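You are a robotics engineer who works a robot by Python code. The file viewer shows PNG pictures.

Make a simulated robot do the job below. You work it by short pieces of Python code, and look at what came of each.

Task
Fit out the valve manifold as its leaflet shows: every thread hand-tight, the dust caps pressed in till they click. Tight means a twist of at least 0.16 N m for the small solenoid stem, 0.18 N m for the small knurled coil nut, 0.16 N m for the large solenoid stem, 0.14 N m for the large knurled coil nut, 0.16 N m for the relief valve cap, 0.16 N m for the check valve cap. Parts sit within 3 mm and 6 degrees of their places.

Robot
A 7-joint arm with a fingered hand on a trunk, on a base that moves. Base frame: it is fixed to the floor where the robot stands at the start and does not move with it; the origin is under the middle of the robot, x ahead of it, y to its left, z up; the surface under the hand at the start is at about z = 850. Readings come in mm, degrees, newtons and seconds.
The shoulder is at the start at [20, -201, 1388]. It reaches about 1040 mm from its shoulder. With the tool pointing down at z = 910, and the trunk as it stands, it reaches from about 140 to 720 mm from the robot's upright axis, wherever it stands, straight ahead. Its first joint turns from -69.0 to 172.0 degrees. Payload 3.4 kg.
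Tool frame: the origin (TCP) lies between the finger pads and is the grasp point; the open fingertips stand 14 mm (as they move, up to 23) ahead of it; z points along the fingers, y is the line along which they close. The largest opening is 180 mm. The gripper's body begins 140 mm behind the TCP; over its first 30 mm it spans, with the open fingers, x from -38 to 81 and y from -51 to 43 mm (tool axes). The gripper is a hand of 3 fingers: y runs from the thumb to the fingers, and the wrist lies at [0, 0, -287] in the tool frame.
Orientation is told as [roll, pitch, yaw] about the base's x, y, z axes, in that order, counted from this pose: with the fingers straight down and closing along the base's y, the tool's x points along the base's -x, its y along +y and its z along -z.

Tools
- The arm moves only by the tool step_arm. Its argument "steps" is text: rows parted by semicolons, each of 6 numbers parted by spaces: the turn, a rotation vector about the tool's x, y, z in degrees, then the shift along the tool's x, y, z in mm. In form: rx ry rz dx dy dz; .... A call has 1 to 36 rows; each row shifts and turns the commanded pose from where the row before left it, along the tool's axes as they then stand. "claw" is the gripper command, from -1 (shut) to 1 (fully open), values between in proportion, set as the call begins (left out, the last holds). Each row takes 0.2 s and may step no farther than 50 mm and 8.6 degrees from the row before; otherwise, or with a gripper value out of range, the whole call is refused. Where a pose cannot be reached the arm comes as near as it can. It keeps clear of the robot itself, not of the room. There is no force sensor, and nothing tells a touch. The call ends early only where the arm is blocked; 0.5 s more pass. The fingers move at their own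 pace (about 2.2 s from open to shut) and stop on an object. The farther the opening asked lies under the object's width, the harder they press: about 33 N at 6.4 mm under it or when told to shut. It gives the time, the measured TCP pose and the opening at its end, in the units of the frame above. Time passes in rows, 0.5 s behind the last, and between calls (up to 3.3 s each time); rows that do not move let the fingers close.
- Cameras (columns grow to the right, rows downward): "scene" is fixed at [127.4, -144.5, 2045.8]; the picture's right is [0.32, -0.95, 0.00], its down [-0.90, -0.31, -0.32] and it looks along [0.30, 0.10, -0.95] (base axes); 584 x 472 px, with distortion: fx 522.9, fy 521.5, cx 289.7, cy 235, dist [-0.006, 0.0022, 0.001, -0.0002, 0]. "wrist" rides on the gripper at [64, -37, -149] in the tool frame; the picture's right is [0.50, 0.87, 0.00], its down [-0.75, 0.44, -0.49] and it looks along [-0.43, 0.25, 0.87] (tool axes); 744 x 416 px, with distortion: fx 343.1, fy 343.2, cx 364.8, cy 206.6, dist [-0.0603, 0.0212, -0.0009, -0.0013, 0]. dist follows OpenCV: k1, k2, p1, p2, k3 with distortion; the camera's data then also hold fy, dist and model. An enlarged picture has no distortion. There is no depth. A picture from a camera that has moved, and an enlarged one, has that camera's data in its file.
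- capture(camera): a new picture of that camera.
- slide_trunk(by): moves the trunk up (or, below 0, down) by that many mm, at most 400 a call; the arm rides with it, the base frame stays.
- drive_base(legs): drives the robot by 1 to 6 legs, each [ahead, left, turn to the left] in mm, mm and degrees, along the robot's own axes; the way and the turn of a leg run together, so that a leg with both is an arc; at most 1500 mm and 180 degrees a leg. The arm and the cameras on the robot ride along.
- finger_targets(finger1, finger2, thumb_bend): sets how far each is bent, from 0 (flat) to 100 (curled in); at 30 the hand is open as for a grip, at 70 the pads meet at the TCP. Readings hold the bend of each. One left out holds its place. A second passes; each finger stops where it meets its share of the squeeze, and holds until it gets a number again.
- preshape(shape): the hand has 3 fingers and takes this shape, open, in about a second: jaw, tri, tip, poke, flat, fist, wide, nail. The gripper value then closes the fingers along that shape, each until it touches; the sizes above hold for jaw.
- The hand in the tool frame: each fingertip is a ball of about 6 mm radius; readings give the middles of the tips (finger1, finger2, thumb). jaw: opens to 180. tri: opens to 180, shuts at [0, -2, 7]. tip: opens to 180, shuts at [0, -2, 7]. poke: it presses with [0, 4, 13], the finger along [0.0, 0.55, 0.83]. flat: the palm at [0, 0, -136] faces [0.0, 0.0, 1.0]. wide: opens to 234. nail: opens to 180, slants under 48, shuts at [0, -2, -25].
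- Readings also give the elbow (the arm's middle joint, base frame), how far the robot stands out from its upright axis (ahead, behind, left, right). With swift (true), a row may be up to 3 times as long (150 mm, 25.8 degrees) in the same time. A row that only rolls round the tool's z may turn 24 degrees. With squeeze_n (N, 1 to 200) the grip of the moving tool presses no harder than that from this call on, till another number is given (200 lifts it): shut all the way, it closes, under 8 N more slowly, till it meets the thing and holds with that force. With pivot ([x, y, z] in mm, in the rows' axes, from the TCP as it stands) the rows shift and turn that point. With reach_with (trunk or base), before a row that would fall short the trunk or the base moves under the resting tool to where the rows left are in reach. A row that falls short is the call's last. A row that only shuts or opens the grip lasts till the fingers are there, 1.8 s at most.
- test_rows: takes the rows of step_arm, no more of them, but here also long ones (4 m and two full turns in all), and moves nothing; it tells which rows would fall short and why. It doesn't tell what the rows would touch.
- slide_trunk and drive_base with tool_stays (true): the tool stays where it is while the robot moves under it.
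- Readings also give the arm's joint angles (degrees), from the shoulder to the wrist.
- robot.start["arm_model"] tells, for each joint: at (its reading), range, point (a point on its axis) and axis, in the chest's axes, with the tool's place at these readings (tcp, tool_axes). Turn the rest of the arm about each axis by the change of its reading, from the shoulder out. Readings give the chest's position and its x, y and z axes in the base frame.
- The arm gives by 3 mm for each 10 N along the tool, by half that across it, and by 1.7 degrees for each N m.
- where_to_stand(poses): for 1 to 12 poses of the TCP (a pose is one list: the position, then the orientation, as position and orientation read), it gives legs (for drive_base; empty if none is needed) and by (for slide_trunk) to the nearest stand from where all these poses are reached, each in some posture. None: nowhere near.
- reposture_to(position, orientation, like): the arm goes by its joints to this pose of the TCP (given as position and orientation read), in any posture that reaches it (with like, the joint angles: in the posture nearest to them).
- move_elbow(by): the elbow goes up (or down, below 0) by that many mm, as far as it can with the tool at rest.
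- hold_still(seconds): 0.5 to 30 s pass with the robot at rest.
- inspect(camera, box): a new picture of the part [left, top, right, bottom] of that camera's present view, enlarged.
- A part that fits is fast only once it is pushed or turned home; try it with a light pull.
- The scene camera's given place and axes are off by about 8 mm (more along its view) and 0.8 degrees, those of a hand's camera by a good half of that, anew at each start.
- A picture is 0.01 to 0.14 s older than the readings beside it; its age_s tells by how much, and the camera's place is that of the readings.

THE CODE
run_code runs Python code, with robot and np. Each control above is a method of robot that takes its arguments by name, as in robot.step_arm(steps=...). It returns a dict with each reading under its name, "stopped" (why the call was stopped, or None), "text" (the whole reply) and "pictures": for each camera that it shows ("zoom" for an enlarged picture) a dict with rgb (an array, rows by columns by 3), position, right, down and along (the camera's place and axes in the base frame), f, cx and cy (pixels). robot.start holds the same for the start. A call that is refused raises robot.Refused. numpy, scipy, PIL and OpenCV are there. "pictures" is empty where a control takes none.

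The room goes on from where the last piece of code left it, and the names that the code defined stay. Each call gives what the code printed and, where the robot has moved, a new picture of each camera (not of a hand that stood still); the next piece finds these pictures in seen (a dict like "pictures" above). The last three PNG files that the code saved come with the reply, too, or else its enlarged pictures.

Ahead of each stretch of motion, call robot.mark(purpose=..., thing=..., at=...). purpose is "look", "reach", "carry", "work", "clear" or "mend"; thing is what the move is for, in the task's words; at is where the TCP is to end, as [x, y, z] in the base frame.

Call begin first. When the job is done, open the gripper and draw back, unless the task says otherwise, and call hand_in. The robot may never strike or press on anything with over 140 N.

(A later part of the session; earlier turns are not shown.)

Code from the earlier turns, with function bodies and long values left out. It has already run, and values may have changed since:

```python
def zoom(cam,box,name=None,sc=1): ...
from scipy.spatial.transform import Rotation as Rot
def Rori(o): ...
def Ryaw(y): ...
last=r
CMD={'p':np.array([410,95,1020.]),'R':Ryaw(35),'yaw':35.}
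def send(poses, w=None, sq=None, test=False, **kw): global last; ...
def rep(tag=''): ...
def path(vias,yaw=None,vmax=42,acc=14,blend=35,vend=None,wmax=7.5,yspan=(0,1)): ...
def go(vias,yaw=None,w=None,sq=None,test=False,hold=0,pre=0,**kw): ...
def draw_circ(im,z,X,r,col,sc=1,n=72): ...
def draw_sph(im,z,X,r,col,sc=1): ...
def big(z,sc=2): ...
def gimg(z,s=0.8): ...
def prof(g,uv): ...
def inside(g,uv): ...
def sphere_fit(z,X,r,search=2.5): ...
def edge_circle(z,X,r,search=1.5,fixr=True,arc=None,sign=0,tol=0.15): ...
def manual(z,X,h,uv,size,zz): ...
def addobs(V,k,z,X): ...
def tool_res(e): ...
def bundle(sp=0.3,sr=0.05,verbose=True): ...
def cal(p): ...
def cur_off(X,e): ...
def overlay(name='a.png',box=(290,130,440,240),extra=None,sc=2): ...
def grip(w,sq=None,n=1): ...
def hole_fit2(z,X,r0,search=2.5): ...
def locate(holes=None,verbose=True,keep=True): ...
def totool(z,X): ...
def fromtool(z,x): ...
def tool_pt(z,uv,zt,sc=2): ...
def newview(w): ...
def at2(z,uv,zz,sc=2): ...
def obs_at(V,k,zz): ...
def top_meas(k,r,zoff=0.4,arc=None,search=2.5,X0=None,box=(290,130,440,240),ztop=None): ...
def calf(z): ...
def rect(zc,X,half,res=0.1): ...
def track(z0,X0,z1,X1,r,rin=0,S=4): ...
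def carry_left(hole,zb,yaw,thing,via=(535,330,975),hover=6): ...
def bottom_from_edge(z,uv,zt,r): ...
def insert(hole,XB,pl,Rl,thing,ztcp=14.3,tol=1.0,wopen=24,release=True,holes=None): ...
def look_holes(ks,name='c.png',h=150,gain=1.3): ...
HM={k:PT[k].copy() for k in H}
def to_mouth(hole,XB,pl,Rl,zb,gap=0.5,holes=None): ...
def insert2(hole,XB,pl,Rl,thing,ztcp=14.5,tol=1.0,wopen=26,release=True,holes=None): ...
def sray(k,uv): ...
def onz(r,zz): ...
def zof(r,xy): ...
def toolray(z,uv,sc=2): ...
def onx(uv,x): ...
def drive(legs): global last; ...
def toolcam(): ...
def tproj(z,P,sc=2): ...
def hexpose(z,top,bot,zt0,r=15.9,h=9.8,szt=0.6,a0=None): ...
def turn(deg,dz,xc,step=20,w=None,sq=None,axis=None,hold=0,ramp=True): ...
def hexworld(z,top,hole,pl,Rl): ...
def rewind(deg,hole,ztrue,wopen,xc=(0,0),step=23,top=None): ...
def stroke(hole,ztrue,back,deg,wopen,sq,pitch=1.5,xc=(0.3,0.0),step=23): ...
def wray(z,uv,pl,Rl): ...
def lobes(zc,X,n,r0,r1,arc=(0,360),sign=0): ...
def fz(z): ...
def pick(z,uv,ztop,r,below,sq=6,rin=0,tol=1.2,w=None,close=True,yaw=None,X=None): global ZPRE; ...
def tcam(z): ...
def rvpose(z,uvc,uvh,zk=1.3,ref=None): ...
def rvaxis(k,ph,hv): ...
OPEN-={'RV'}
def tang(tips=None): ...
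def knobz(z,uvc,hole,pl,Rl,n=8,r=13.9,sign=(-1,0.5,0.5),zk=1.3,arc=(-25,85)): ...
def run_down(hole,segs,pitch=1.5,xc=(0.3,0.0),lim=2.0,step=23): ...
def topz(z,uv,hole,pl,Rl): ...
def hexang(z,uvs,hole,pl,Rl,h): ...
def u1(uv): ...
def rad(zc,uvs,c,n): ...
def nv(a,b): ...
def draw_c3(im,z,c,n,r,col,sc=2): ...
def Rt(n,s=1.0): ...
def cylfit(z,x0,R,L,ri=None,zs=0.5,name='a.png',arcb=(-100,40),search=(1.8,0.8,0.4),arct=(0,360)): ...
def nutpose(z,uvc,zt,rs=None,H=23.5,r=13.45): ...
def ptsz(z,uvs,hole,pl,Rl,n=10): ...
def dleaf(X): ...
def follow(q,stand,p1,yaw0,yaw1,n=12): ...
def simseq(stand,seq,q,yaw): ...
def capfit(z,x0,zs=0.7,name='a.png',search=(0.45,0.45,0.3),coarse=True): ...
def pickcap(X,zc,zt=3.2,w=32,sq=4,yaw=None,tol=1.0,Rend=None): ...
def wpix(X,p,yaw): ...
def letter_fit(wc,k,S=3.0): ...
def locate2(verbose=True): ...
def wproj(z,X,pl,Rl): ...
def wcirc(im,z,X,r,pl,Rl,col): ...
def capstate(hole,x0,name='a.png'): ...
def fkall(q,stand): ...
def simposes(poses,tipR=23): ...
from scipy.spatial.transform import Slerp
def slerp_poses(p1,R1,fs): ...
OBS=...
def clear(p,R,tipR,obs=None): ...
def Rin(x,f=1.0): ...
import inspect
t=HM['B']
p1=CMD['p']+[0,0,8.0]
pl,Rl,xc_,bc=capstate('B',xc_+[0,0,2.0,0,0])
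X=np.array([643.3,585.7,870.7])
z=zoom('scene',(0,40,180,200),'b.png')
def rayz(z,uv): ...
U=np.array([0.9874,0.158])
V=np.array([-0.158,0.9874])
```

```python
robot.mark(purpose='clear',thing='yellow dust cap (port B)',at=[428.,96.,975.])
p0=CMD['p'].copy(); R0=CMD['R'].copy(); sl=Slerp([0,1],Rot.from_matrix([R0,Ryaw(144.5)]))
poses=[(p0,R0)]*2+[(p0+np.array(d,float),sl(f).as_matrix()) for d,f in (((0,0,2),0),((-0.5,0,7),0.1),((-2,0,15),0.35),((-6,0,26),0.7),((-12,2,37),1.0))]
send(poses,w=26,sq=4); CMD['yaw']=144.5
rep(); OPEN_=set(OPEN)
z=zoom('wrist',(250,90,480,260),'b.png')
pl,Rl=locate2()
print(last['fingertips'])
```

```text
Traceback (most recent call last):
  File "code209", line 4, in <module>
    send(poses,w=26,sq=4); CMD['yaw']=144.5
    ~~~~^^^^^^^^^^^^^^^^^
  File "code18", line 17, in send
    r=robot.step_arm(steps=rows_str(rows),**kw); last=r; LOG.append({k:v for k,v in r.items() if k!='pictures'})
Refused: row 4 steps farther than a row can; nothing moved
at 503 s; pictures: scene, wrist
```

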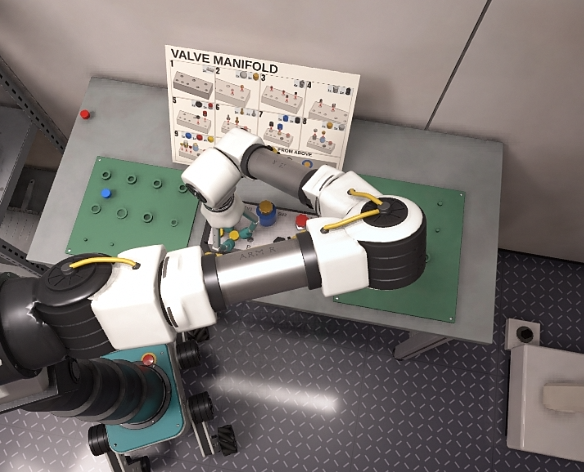

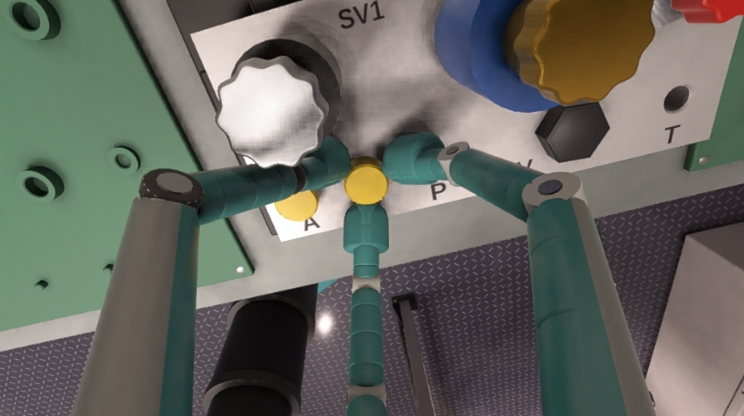

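```python
import types,dis
def gl(f):
    s=set()
    def walk(c):
        for i in dis.get_instructions(c):
            if i.opname in('LOAD_GLOBAL','LOAD_NAME'): s.add(i.argval)
        for k in c.co_consts:
            if isinstance(k,types.CodeType): walk(k)
    walk(f.__code__); return s
chg={'R0','U','V','X','z','o','d','P','t','e','p0','p1','sl','poses','uv','n','f','tr','dx','dz','rayz','inspect','OPEN_'}
for n_,f_ in list(globals().items()):
    if isinstance(f_,types.FunctionType) and f_.__globals__ is globals():
        u_=gl(f_)&chg
        if u_: print(n_,u_)
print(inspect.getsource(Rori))
```

```text
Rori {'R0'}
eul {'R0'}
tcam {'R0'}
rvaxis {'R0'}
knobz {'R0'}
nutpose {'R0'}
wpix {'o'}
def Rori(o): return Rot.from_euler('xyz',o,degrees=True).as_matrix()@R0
at 503 s; pictures: none, as the robot has not moved
```

```python
R0=np.diag([-1.,1,-1])
print(Ryaw(144.5), CMD['R'])
assert np.degrees(Rot.from_matrix(Ryaw(144.5)@CMD['R'].T).magnitude())<4
def leave(steps,yaw,w=26,sq=4,pre=2):
    pa=CMD['p'].copy(); Ra=CMD['R'].copy(); sl=Slerp([0,1],Rot.from_matrix([Ra,Ryaw(yaw)]))
    poses=[(pa,Ra)]*pre+[(pa+np.array(d,float),sl(f).as_matrix()) for d,f in steps]
    send(poses,w=w,sq=sq); CMD['yaw']=yaw
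robot.mark(purpose='clear',thing='yellow dust cap (port B)',at=[428.,96.,975.])
leave((((0,0,2),0),((-0.5,0,7),0.1),((-2,0,15),0.35),((-6,0,26),0.7),((-12,2,37),1.0)),144.5)
rep()
zz_=zoom('wrist',(250,90,480,260),'b.png')
pl,Rl=locate2()
```

```text
[[ 0.81 -0.58  0.  ]
 [-0.58 -0.81  0.  ]
 [ 0.    0.   -1.  ]] [[ 0.81 -0.58  0.  ]
 [-0.58 -0.81 -0.05]
 [ 0.03  0.04 -1.  ]]
 t 505.3 cmd [431.61  95.4  973.88] dev [-3.87  0.08  1.83] rot [ 0.02  0.01 -0.19] read [-3.31 -1.    4.12] 
   w 24.4 tips [[16.4, 9.8, 7.7], [-17.5, 10.1, 7.5], [0.2, -20.3, 7.7]] q [57.4, 107.1, -85.8, 133.4, -103.0, 64.1, 10.9] yaw 144.5
locate {'P': 90, 'T': 86, 'L2': 0.99, 'L3': 0.99, 'L4': 0.99, 'L7': 0.94, 'SV1': np.float64(0.69)} corr [-0.05 -0.65  0.69 -0.07 -0.16  0.05] sd [0.18 0.09 0.29] cost 6.0 
   true-cmd [-3.92 -0.56  2.51] rot [-0.05 -0.15 -0.14]
at 505 s; pictures: scene, wrist, b.png
```

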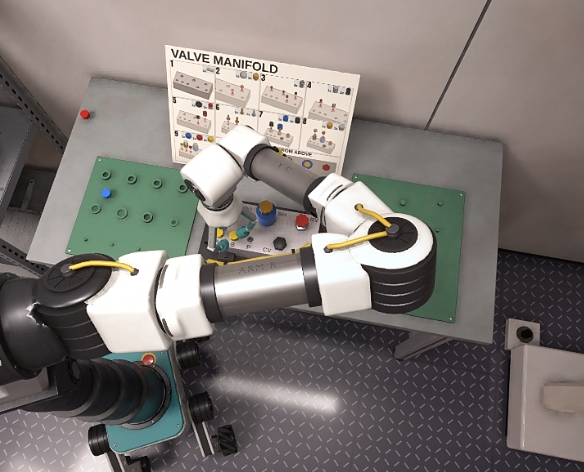

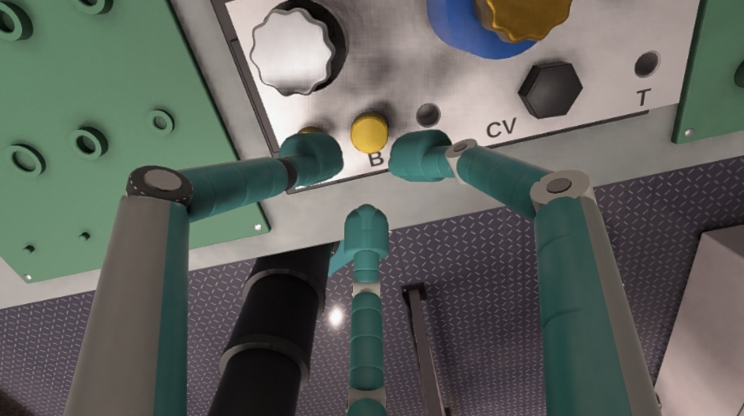

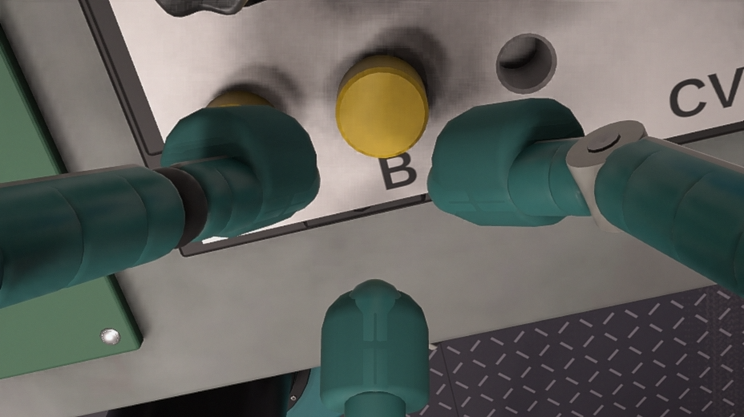

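```python
Xr=np.array([643.3,585.7,870.7]); OFF=np.array([-1.3,-0.5,2.0])
vias=[[424,135,984],[426,215,984],[500,420,960],Xr+[-12,-15,48]-OFF,Xr+[0,0,27]-OFF]
ps,_=path(vias,126,vmax=44,acc=14,blend=60,vend=8)
print(len(ps),min(min(clear(p+[-3,-1,2],R,23).values()) for p,R in ps[:8]))
print(go(vias,126,test=True,vmax=44,acc=14,blend=60,vend=8))
robot.mark(purpose='reach',thing='red dust cap',at=[float(v) for v in Xr+[0,0,3]])
go(vias,126,w=36,vmax=44,acc=14,blend=60,vend=8)
rep(); zh=overlay('a.png',(290,105,440,215))
```

```text
18 18.3
every row is in reach
fingertips at the last pose, as now bent (base frame): [[646.0, 566.0, 892.0], [627.0, 592.0, 891.0], [661.0, 596.0, 891.0]]
 t 509.3 cmd [644.6 586.2 895.7] dev [ 0.09 -0.84  3.88] rot [-0.15 -0.03 -0.21] read [ 1.6 -1.6  5. ] 
   w 33.7 tips [[21.5, 12.5, 8.3], [-20.2, 11.7, 7.7], [-0.1, -24.6, 8.2]] q [69.9, 20.8, -78.6, 47.5, -106.9, 80.2, 26.0] yaw 126
at 509 s; pictures: scene, wrist, a.png
```

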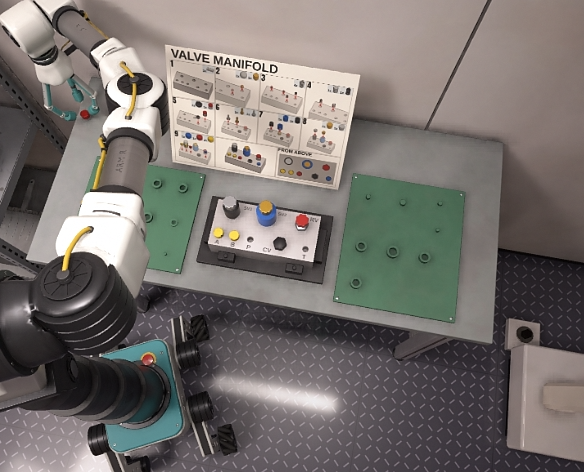

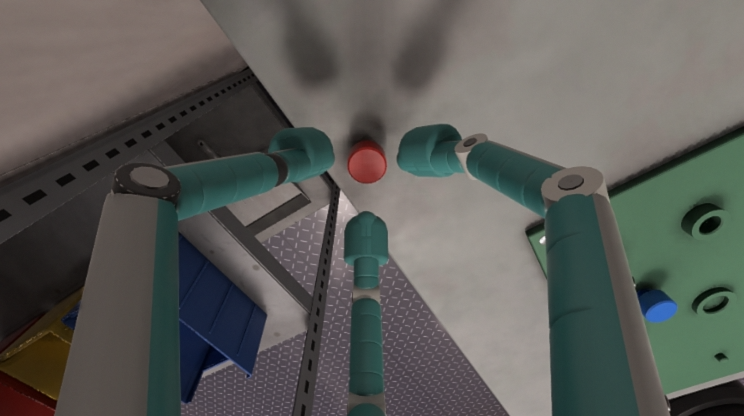

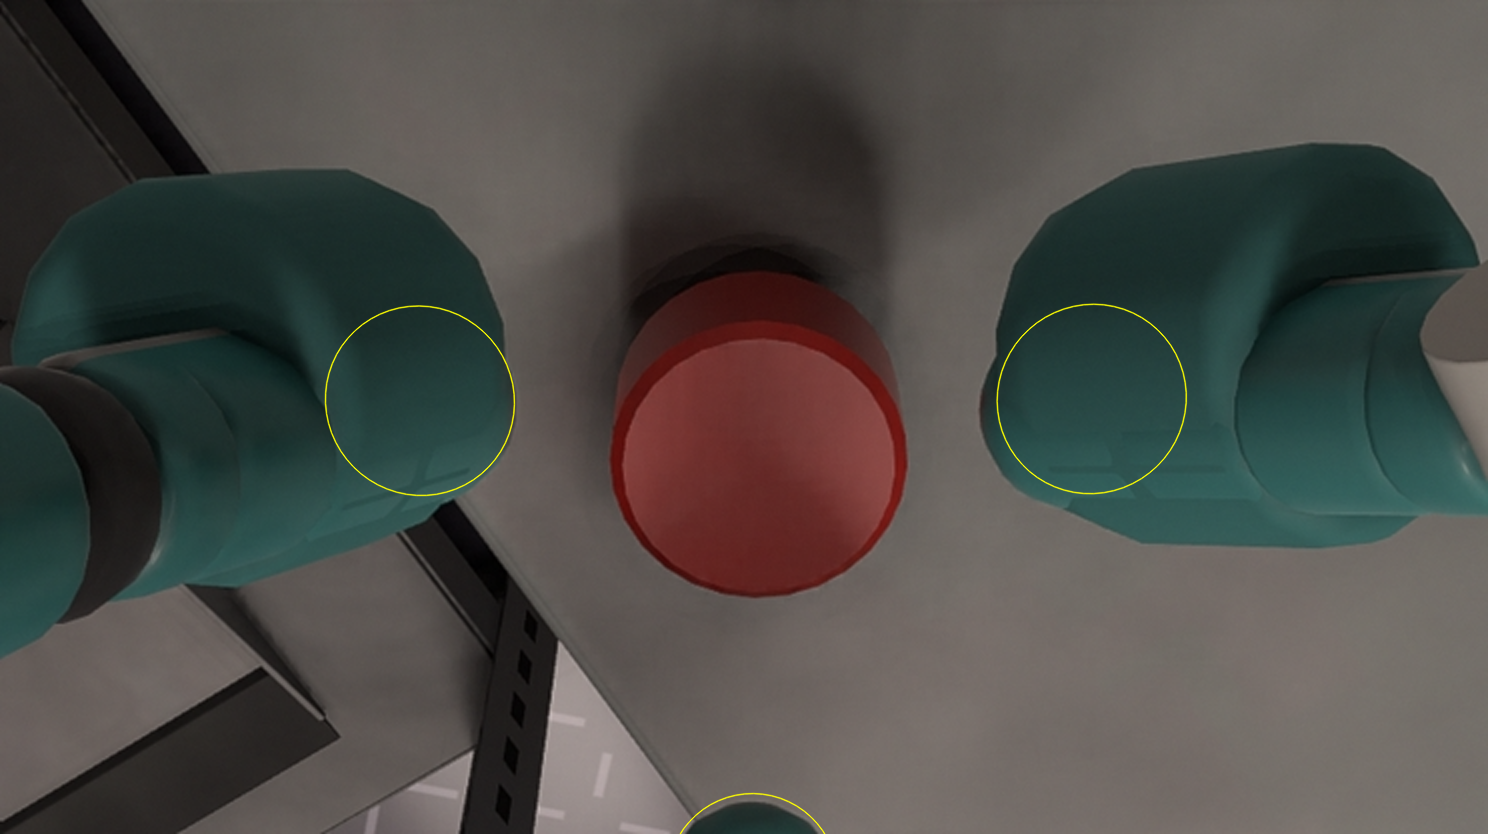

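```python
zh=zoom('wrist',(290,105,440,215)); zc=calf(zh)
x0=zc['tR'].T@(Xr-zc['tcp']); print('guess',x0)
# centre from picture at known height
o_,Rc_=toolcam(); v_=Rc_@np.array([((758+0.5)/2-0.5-zh['cx'])/zh['f'],((463+0.5)/2-0.5-zh['cy'])/zh['f'],1]); x0=o_+v_*(x0[2]-o_[2])/v_[2]; print(x0)
xr_,br=capfit(zh,np.r_[x0,0,0],zs=1.5)
print('world top',zc['tcp']+zc['tR']@xr_[:3],'dev',zc['tcp']-CMD['p'])
zoom('scene',(165,125,345,195),'b.png',2); zoom('scene',(195,185,340,290),'c.png',2);
```

```text
guess [-1.16  0.9  28.62]
[-0.24  0.69 28.62]
top [-0.87  1.08 29.5 ] tilt deg [-0.   -0.78] bottom [-0.87  0.8  49.5 ] inliers 0.85 of 194
world top [643.33 585.36 869.82] dev [ 0.09 -0.84  3.63]
at 509 s; pictures: a.png, b.png, c.png
```

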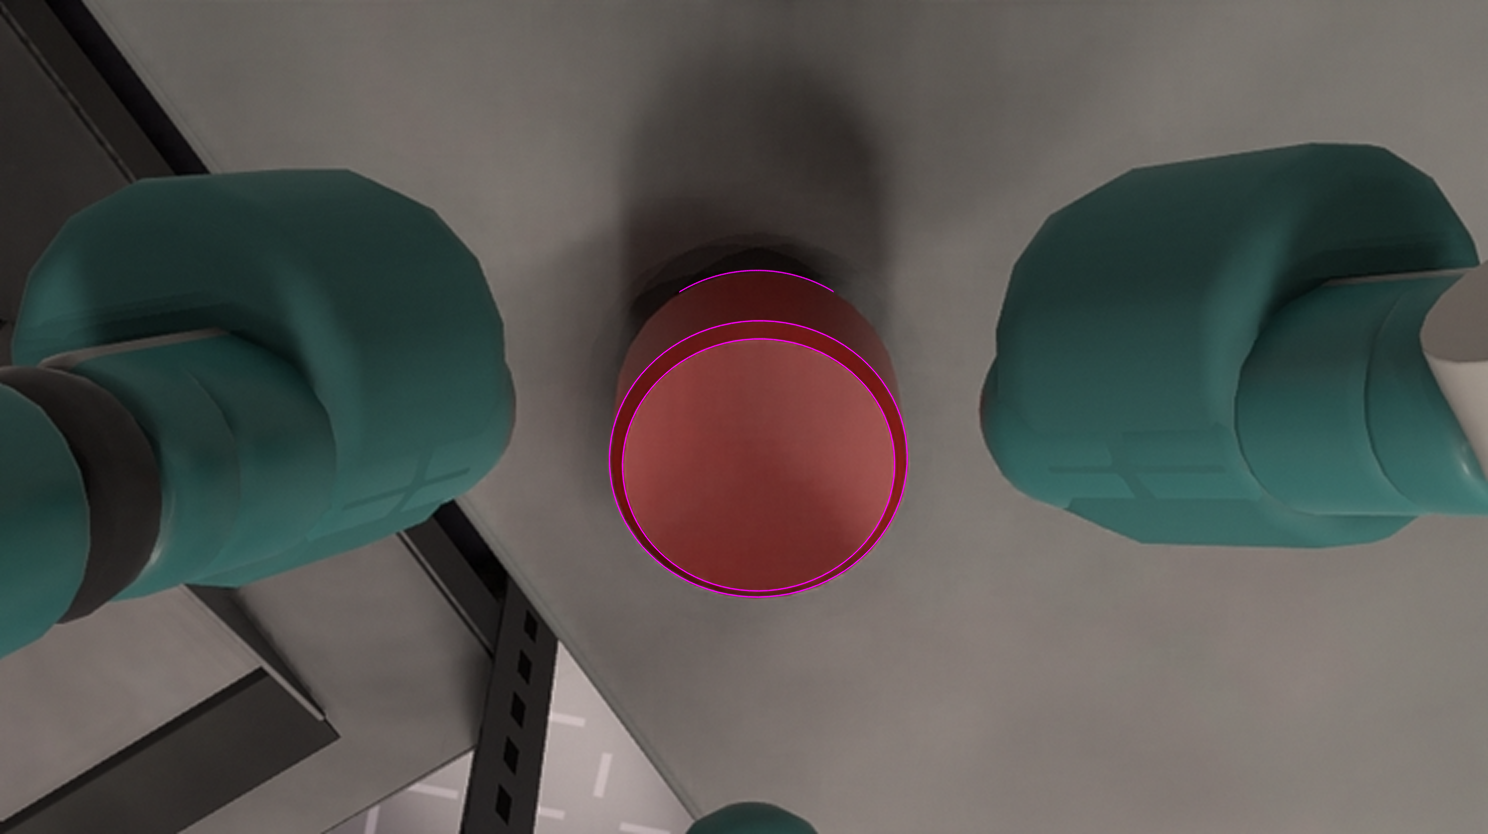

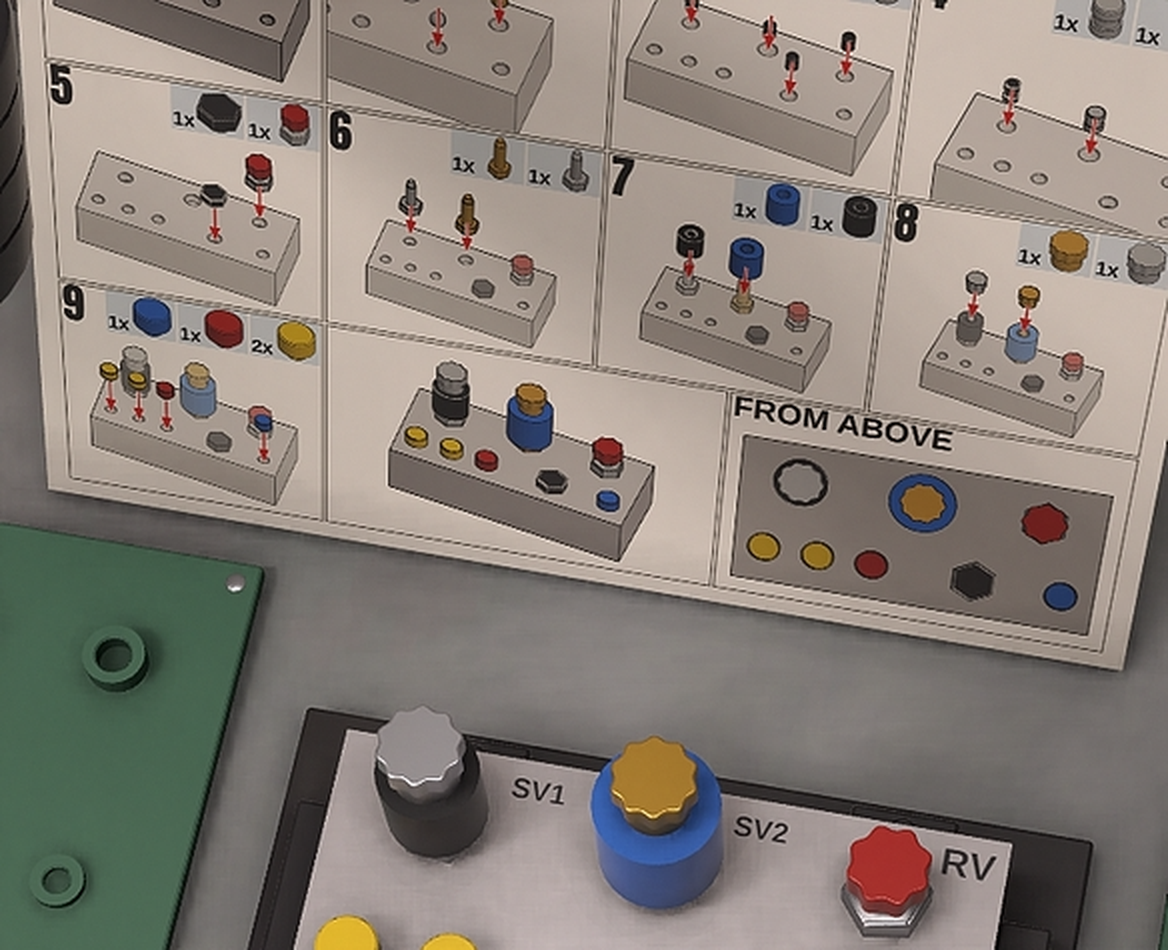

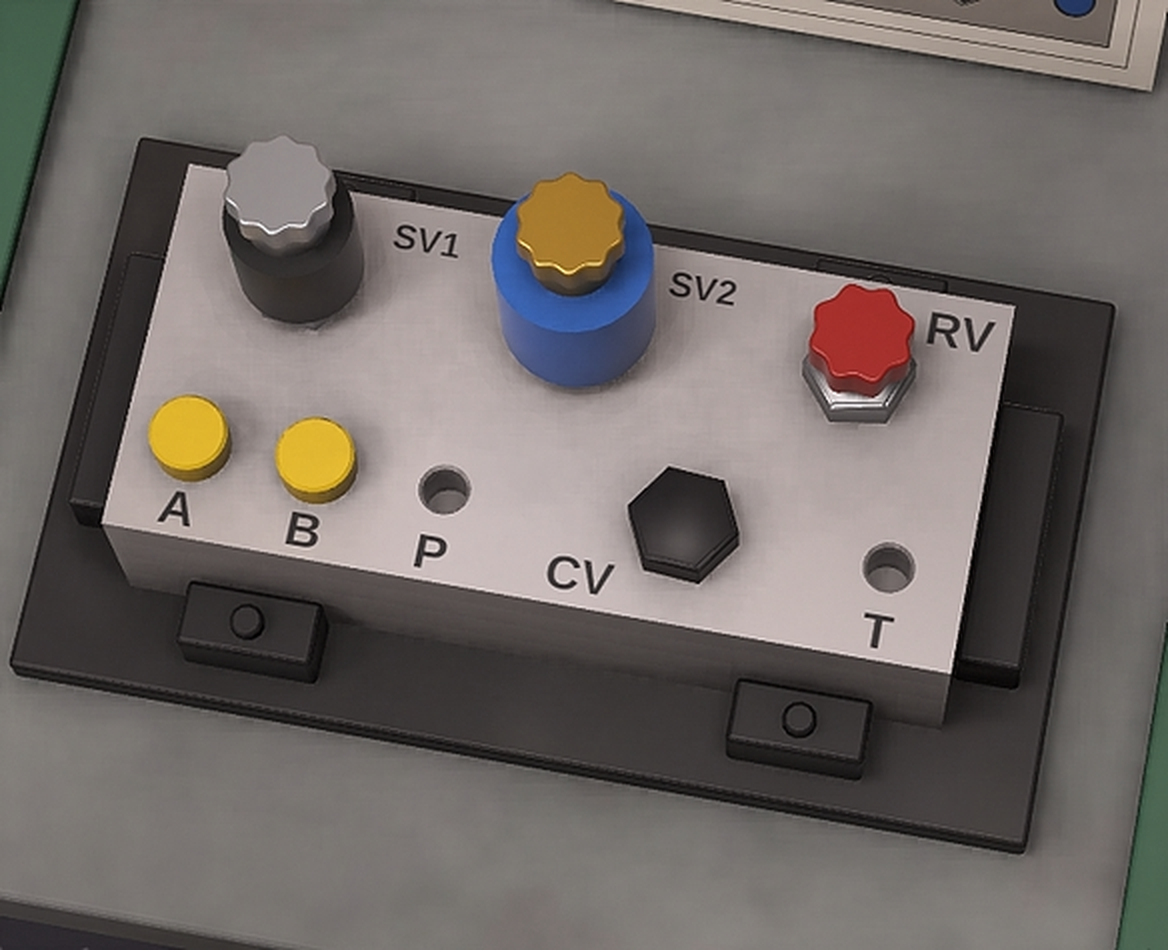

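```python
Xr=np.array([643.45,585.35,870.3]); OFF=np.array([-0.2,-0.8,3.2])
robot.mark(purpose='reach',thing='red dust cap',at=[float(v) for v in Xr+[0,0,3.2]])
xc_,bc=pickcap(Xr,zc,zt=3.3,w=32,sq=4)
```

```text
top [-0.38  0.54  2.69] tilt deg [-0.51 -0.38] bottom [-0.55  0.4  22.69] inliers 0.88 of 195
top [0.68 0.47 1.61] tilt deg [-0.26 -0.6 ] bottom [ 0.59  0.26 21.61] inliers 0.89 of 181
 t 511.8 cmd [643.49 586.17 870.17] dev [-0.78 -1.75  2.17] rot [-0.07 -0.11 -0.25] read [ 1.71 -1.67  3.93] 
   w 17.7 tips [[14.4, 8.3, 8.1], [-13.1, 6.3, 7.0], [-0.3, -15.2, 6.9]] q [68.1, 19.5, -79.0, 44.8, -107.5, 77.7, 24.9] yaw 126
at 512 s; pictures: scene, wrist, b.png, a.png
```

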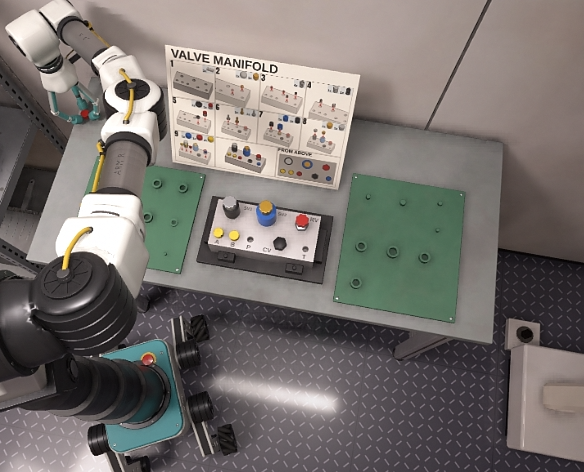

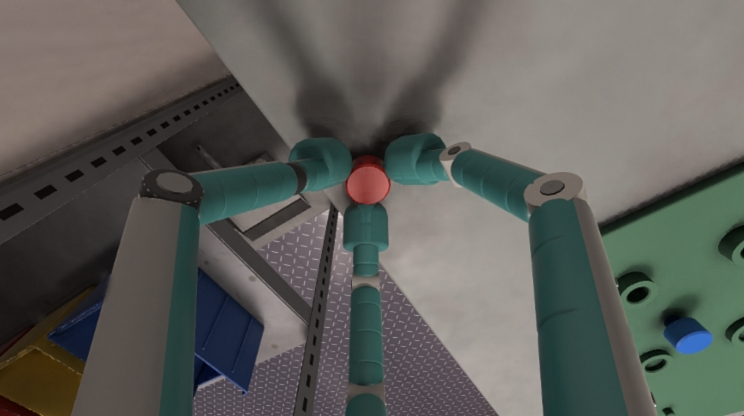

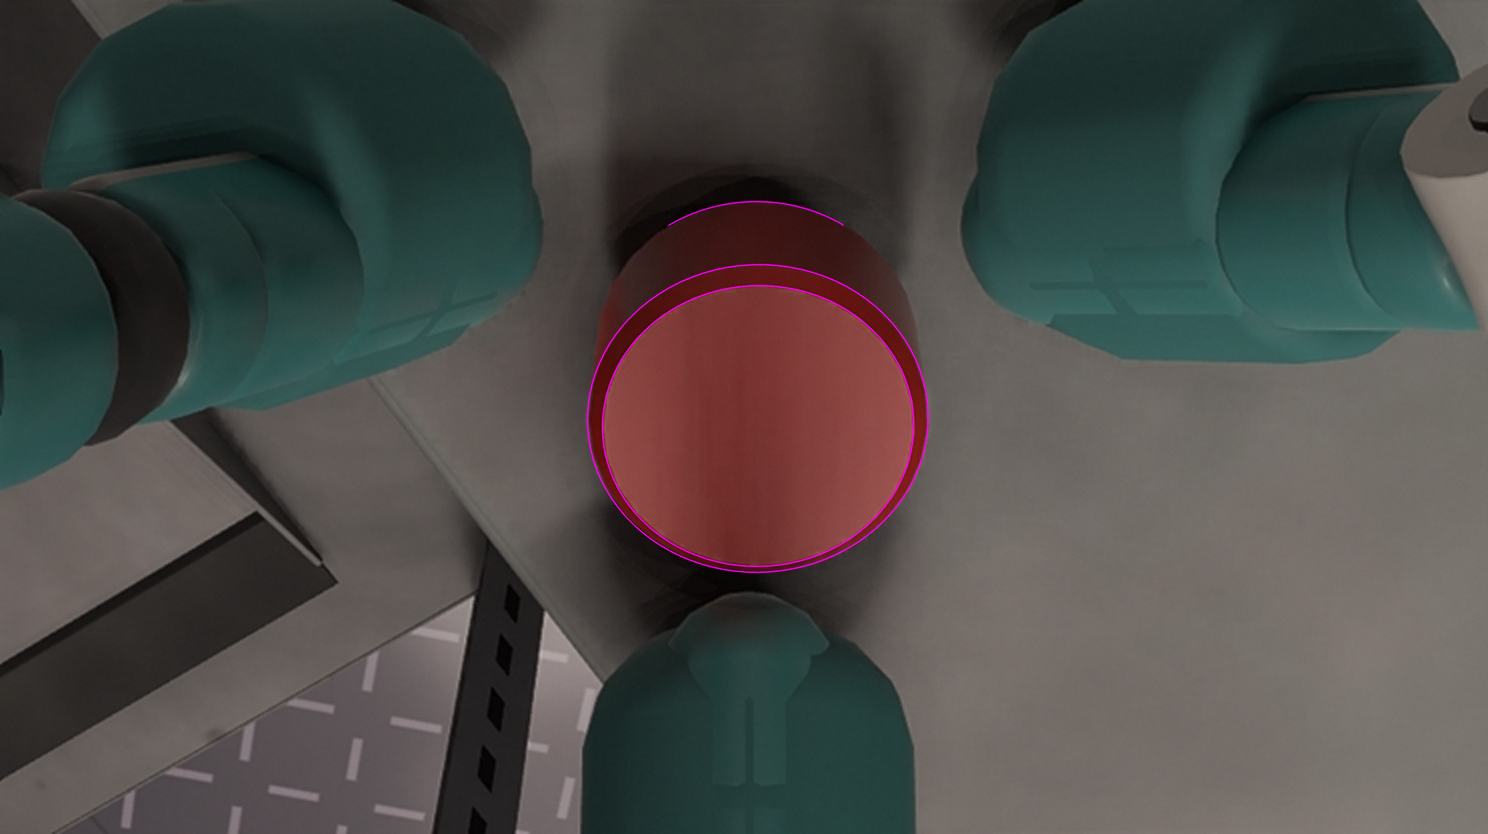

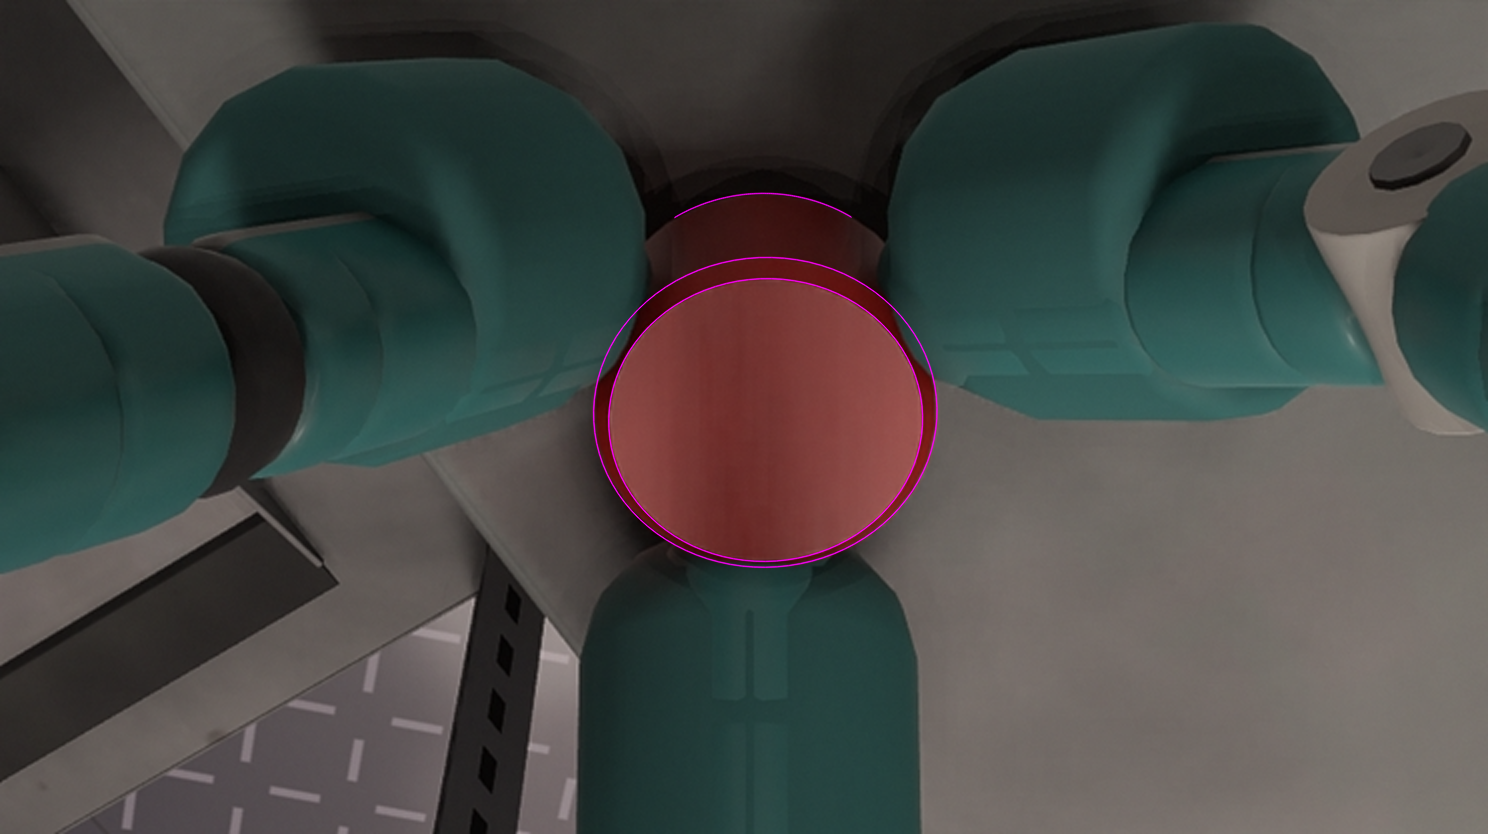

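```python
t=HM['P']
for y in (114,120,126,132,138,144):
    print(y,{k:float(v) for k,v in clear(t+[0,0,12.6],Ryaw(y),14.8).items()},'open',min(clear(t+[0,0,15],Ryaw(y),19).values()))
OFF=np.array([-3.5,-1.3,2.0])
hov=t+[0,0,27.5]-OFF
vias=[CMD['p']+[0,0,35],[520,440,960],[432,230,985],[428,85,978],hov+[-3,1,14],hov]
ps,_=path(vias,126,vmax=44,acc=10,blend=55,vend=6)
print(len(ps))
for p,R in ps[-12:]: print(np.round(p),{k:float(v) for k,v in clear(p+OFF,R,14.8).items() if v<25})
print(go(vias,126,test=True,vmax=44,acc=10,blend=55,vend=6))
```

```text
114 {'coil1': 19.2, 'nut1': 14.6, 'coil2': 11.4, 'nut2': 17.4, 'CV': 14.9, 'RV': 71.7, 'A': 34.3, 'B': 3.6} open 3.5
120 {'coil1': 16.0, 'nut1': 9.9, 'coil2': 14.1, 'nut2': 22.7, 'CV': 14.0, 'RV': 67.8, 'A': 37.0, 'B': 6.0} open 6.0
126 {'coil1': 13.4, 'nut1': 5.9, 'coil2': 17.0, 'nut2': 27.2, 'CV': 13.6, 'RV': 64.3, 'A': 39.8, 'B': 8.1} open 5.3
132 {'coil1': 11.6, 'nut1': 3.0, 'coil2': 18.9, 'nut2': 29.9, 'CV': 13.6, 'RV': 61.4, 'A': 39.2, 'B': 7.7} open 1.9
138 {'coil1': 10.6, 'nut1': 1.3, 'coil2': 16.0, 'nut2': 25.8, 'CV': 14.2, 'RV': 59.0, 'A': 36.4, 'B': 5.6} open -0.2
144 {'coil1': 10.4, 'nut1': 1.0, 'coil2': 13.2, 'nut2': 21.0, 'CV': 15.2, 'RV': 57.3, 'A': 33.7, 'B': 3.1} open -0.6
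21
[479. 342. 972.] {}
[463. 304. 976.] {}
[447. 265. 981.] {}
[436. 225. 983.] {}
[431. 183. 983.] {}
[430. 145. 981.] {}
[429. 113. 979.] {'coil1': 19.2, 'nut1': 18.3}
[432.  87. 975.] {'coil1': 15.6, 'nut1': 16.2}
[438.  69. 969.] {'coil1': 16.9, 'nut1': 17.3, 'B': 23.1}
[445.  60. 960.] {'coil1': 19.4, 'nut1': 16.4, 'coil2': 20.9, 'B': 19.2}
[448.  58. 952.] {'coil1': 19.8, 'nut1': 12.8, 'coil2': 17.6, 'CV': 22.8, 'B': 14.5}
[448.  57. 948.] {'coil1': 19.6, 'nut1': 11.0, 'coil2': 17.0, 'CV': 20.3, 'B': 12.3}
every row is in reach
fingertips at the last pose, as now bent (base frame): [[448.0, 40.0, 943.0], [433.0, 63.0, 943.0], [458.0, 65.0, 943.0]]
at 512 s; pictures: scene, wrist
```

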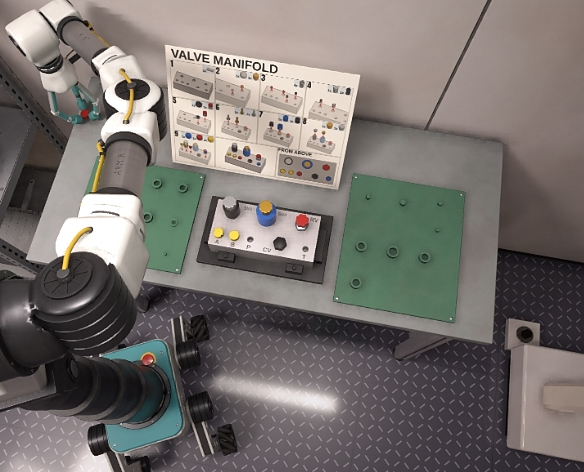

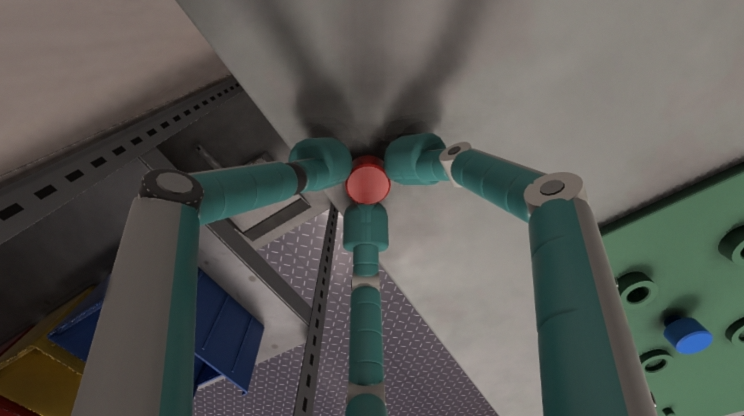

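```python
vias=[CMD['p']+[0,0,35],[520,440,960],[428,230,985],[424,82,978],hov+[-3,0.5,14],hov]
robot.mark(purpose='carry',thing='red dust cap (port P)',at=[float(v) for v in t+[0,0,14]])
go(vias,123,w=0,sq=6,vmax=44,acc=10,blend=55,vend=6)
OPEN.discard('P')
rep(); pl,Rl,xc_,bc=capstate('P',xc_)
```

```text
t 516.6 cmd [448.49  57.4  948.18] dev [-3.41 -0.09  2.04] rot [-0.1  -0.11 -0.22] read [-3.39 -0.7   2.42] 
   w 17.0 tips [[13.1, 7.8, 6.7], [-13.1, 6.3, 7.0], [-0.1, -13.8, 7.4]] q [55.0, 108.5, -90.3, 127.2, -103.5, 56.9, 25.5] yaw 123
locate {'T': 79, 'L2': 0.99, 'L6': 0.94, 'L8': 0.93, 'L9': 0.96, 'SV2': np.float64(0.83)} corr [ 0.16 -0.14  0.26 -0.04 -0.08  0.05] sd [0.06 0.08 0.12] cost 1.9 
   true-cmd [-3.25 -0.23  2.3 ] rot [-0.14 -0.19 -0.18]
top [0.61 0.18 1.94] tilt deg [-0.42  0.03] bottom [ 0.46  0.19 21.94] inliers 0.79 of 186
   plug end [0.41 0.53 5.86] top by size 25.86 by axis 25.46 side 0.60 tilt [-0.06  0.2 ] tcp 27.80
at 517 s; pictures: scene, wrist, a.png
```

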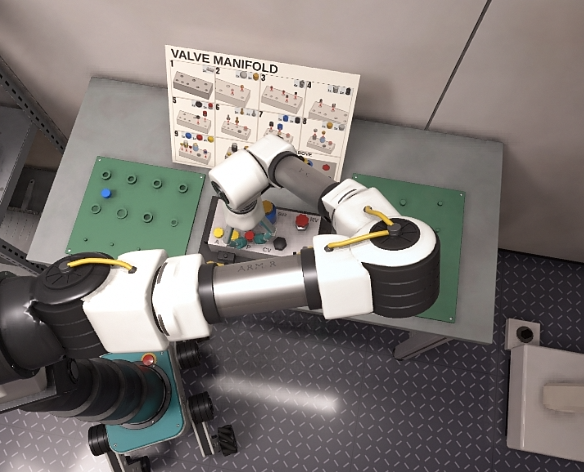

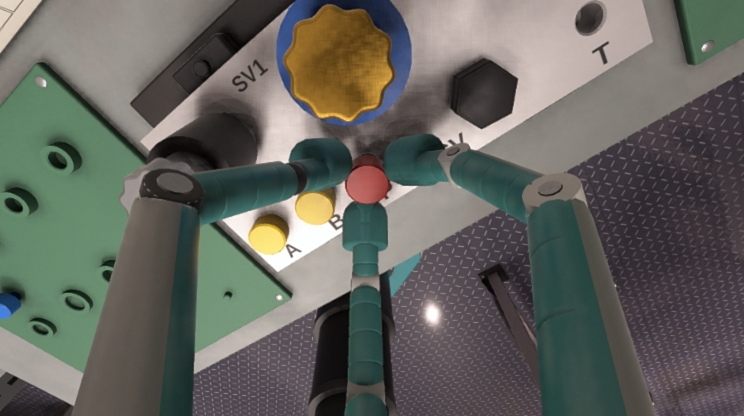

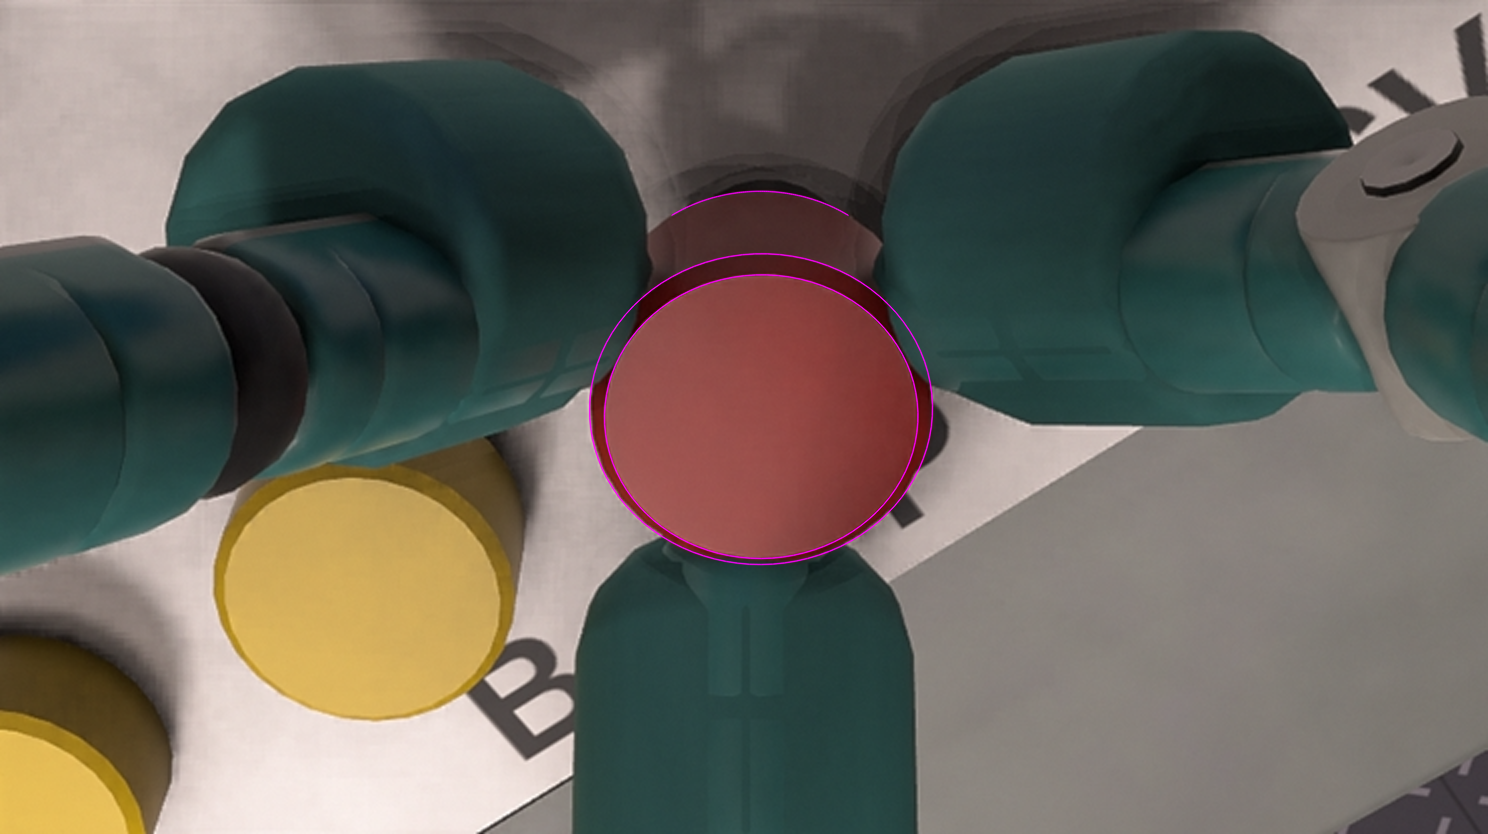

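```python
def tomouth_in(hole,thing):
    global pl,Rl,xc_,bc
    t=HM[hole]; e=pl+Rl@bc-t
    robot.mark(purpose='carry',thing=thing,at=[float(v) for v in t+[0,0,14]])
    send(slerp_poses(CMD['p']-np.r_[0.9*e[:2],e[2]-0.4],CMD['R'],[0.35,0.75,1.0]))
    pl,Rl,xc_,bc=capstate(hole,xc_); e=pl+Rl@bc-t
    if np.hypot(*e[:2])<0.8:
        robot.mark(purpose='work',thing=thing,at=[float(v) for v in t+[0,0,14]])
        send(slerp_poses(CMD['p']-np.r_[0.75*e[:2],e[2]+7.4],CMD['R'],[0.12,0.3,0.52,0.78,1.0]))
        pl,Rl,xc_,bc=capstate(hole,xc_)
    rep()
tomouth_in('P','red dust cap (port P)')
```

```text
locate {'T': 90, 'L2': 0.99, 'L6': 0.94, 'L8': 0.93, 'L9': 0.96, 'SV2': np.float64(0.83)} corr [-0.68 -1.09 -0.31 -0.03 -0.06  0.06] sd [0.05 0.07 0.11] cost 2.3 
   true-cmd [-1.68  0.59  2.4 ] rot [-0.16 -0.22 -0.16]
top [0.84 0.02 1.96] tilt deg [-0.51  0.34] bottom [ 0.67  0.14 21.96] inliers 0.85 of 187
   plug end [1.78 0.72 0.48] top by size 20.48 by axis 17.53 side 1.45 tilt [-0.34  0.08] tcp 22.44
 t 518.4 cmd [448.11  56.93 942.72] dev [-1.    1.68  2.71] rot [-0.14 -0.16 -0.22] read [-1.71  0.77  4.58] 
   w 17.6 tips [[13.1, 7.8, 6.7], [-13.1, 6.3, 7.0], [0.4, -15.0, 6.7]] q [54.7, 107.9, -90.7, 126.7, -104.0, 56.4, 25.9] yaw 123
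at 518 s; pictures: scene, wrist, a.png
```

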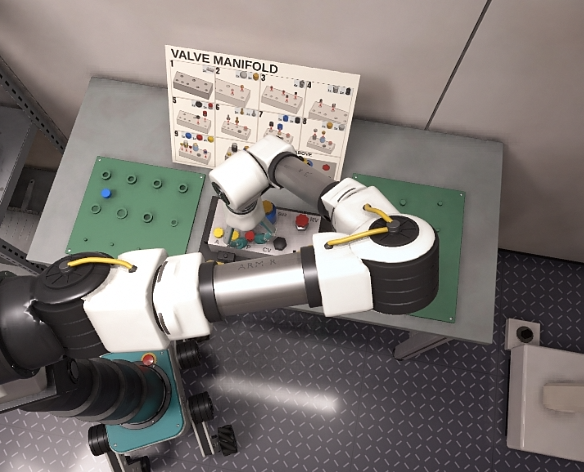

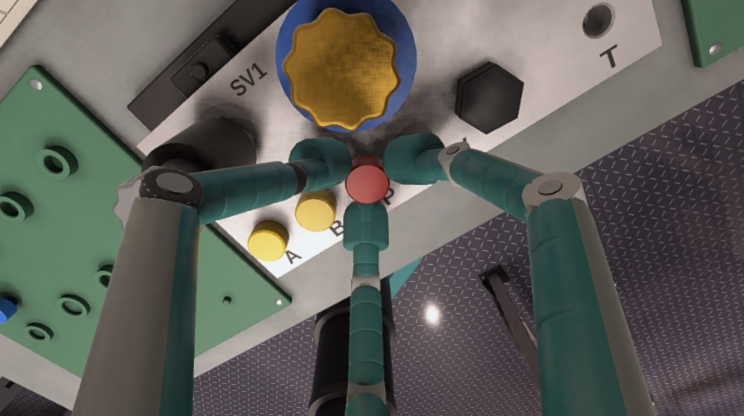

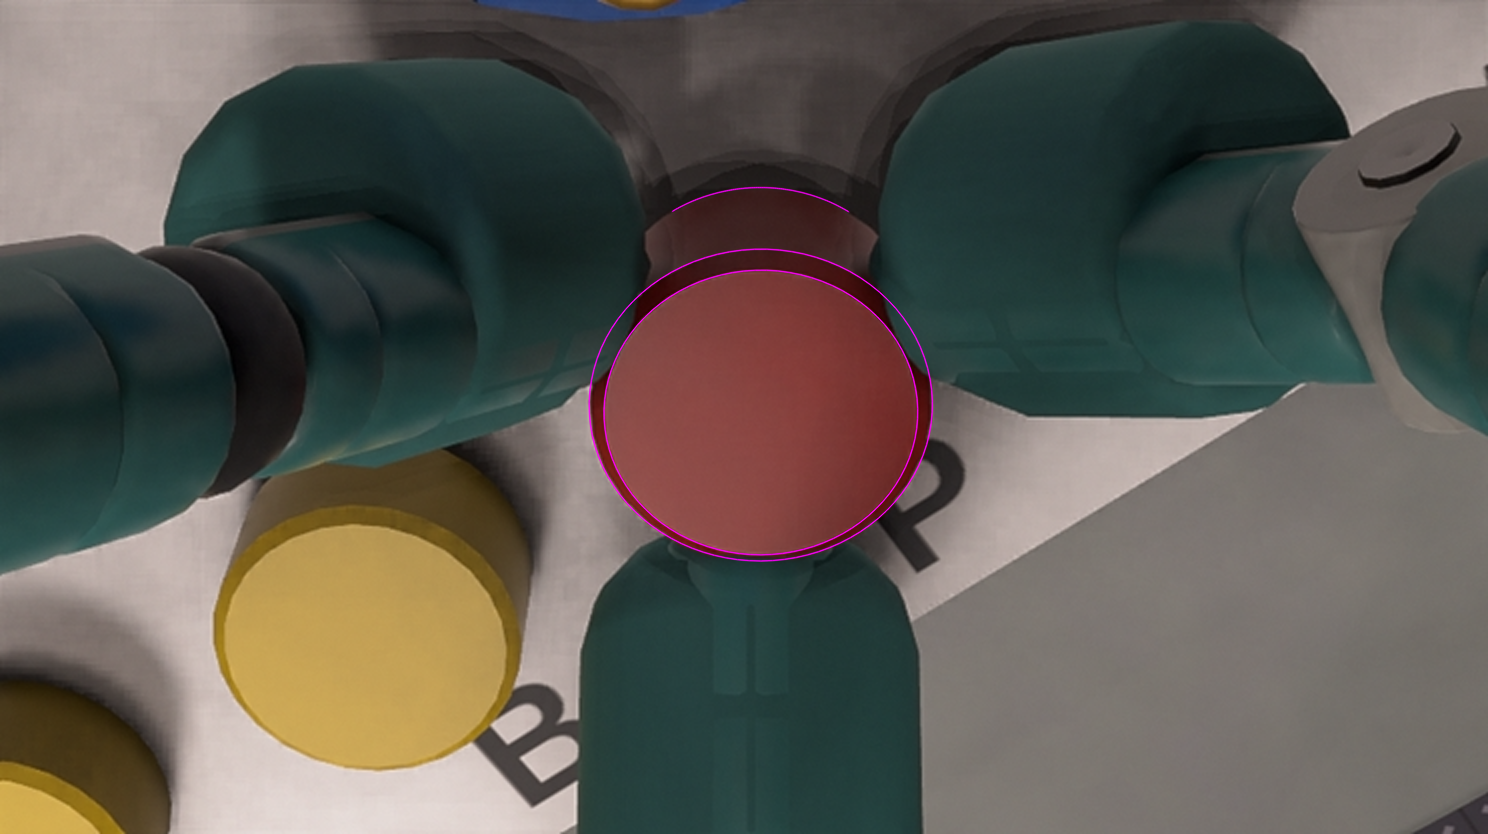

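```python
e=pl+Rl@bc-t
robot.mark(purpose='carry',thing='red dust cap (port P)',at=[float(v) for v in t+[0,0,14]])
send(slerp_poses(CMD['p']-np.r_[0.8*e[:2],0.4],CMD['R'],[0.6,1.0]))
pl,Rl,xc_,bc=capstate('P',xc_); e=pl+Rl@bc-t
if np.hypot(*e[:2])<0.9:
    robot.mark(purpose='work',thing='red dust cap (port P)',at=[float(v) for v in t+[0,0,14]])
    send(slerp_poses(CMD['p']-np.r_[0.75*e[:2],e[2]+7.4],CMD['R'],[0.12,0.3,0.52,0.78,1.0]))
    pl,Rl,xc_,bc=capstate('P',xc_)
rep();
```

```text
locate {'T': 69, 'L2': 0.99, 'L6': 0.93, 'L8': 0.93, 'L9': 0.95, 'SV2': np.float64(0.78)} corr [-1.   -0.2   0.33  0.   -0.01  0.07] sd [0.05 0.07 0.11] cost 1.5 
   true-cmd [-3.04  0.77  1.62] rot [-0.16 -0.27 -0.13]
top [0.89 0.01 1.87] tilt deg [-0.58  0.21] bottom [ 0.69  0.08 21.87] inliers 0.81 of 187
   plug end [-0.92  0.33 -0.6 ] top by size 19.40 by axis 21.24 side 0.14 tilt [-0.21  0.21] tcp 21.26
 t 519.2 cmd [446.69  56.35 942.32] dev [-2.04  0.96  1.29] rot [-0.16 -0.26 -0.19] read [-2.39  1.25  2.38] 
   w 17.6 tips [[13.1, 7.8, 6.7], [-13.1, 6.3, 7.0], [0.4, -15.0, 6.7]] q [54.5, 108.0, -90.9, 127.0, -104.4, 56.1, 26.2] yaw 123
at 519 s; pictures: scene, wrist, a.png
```

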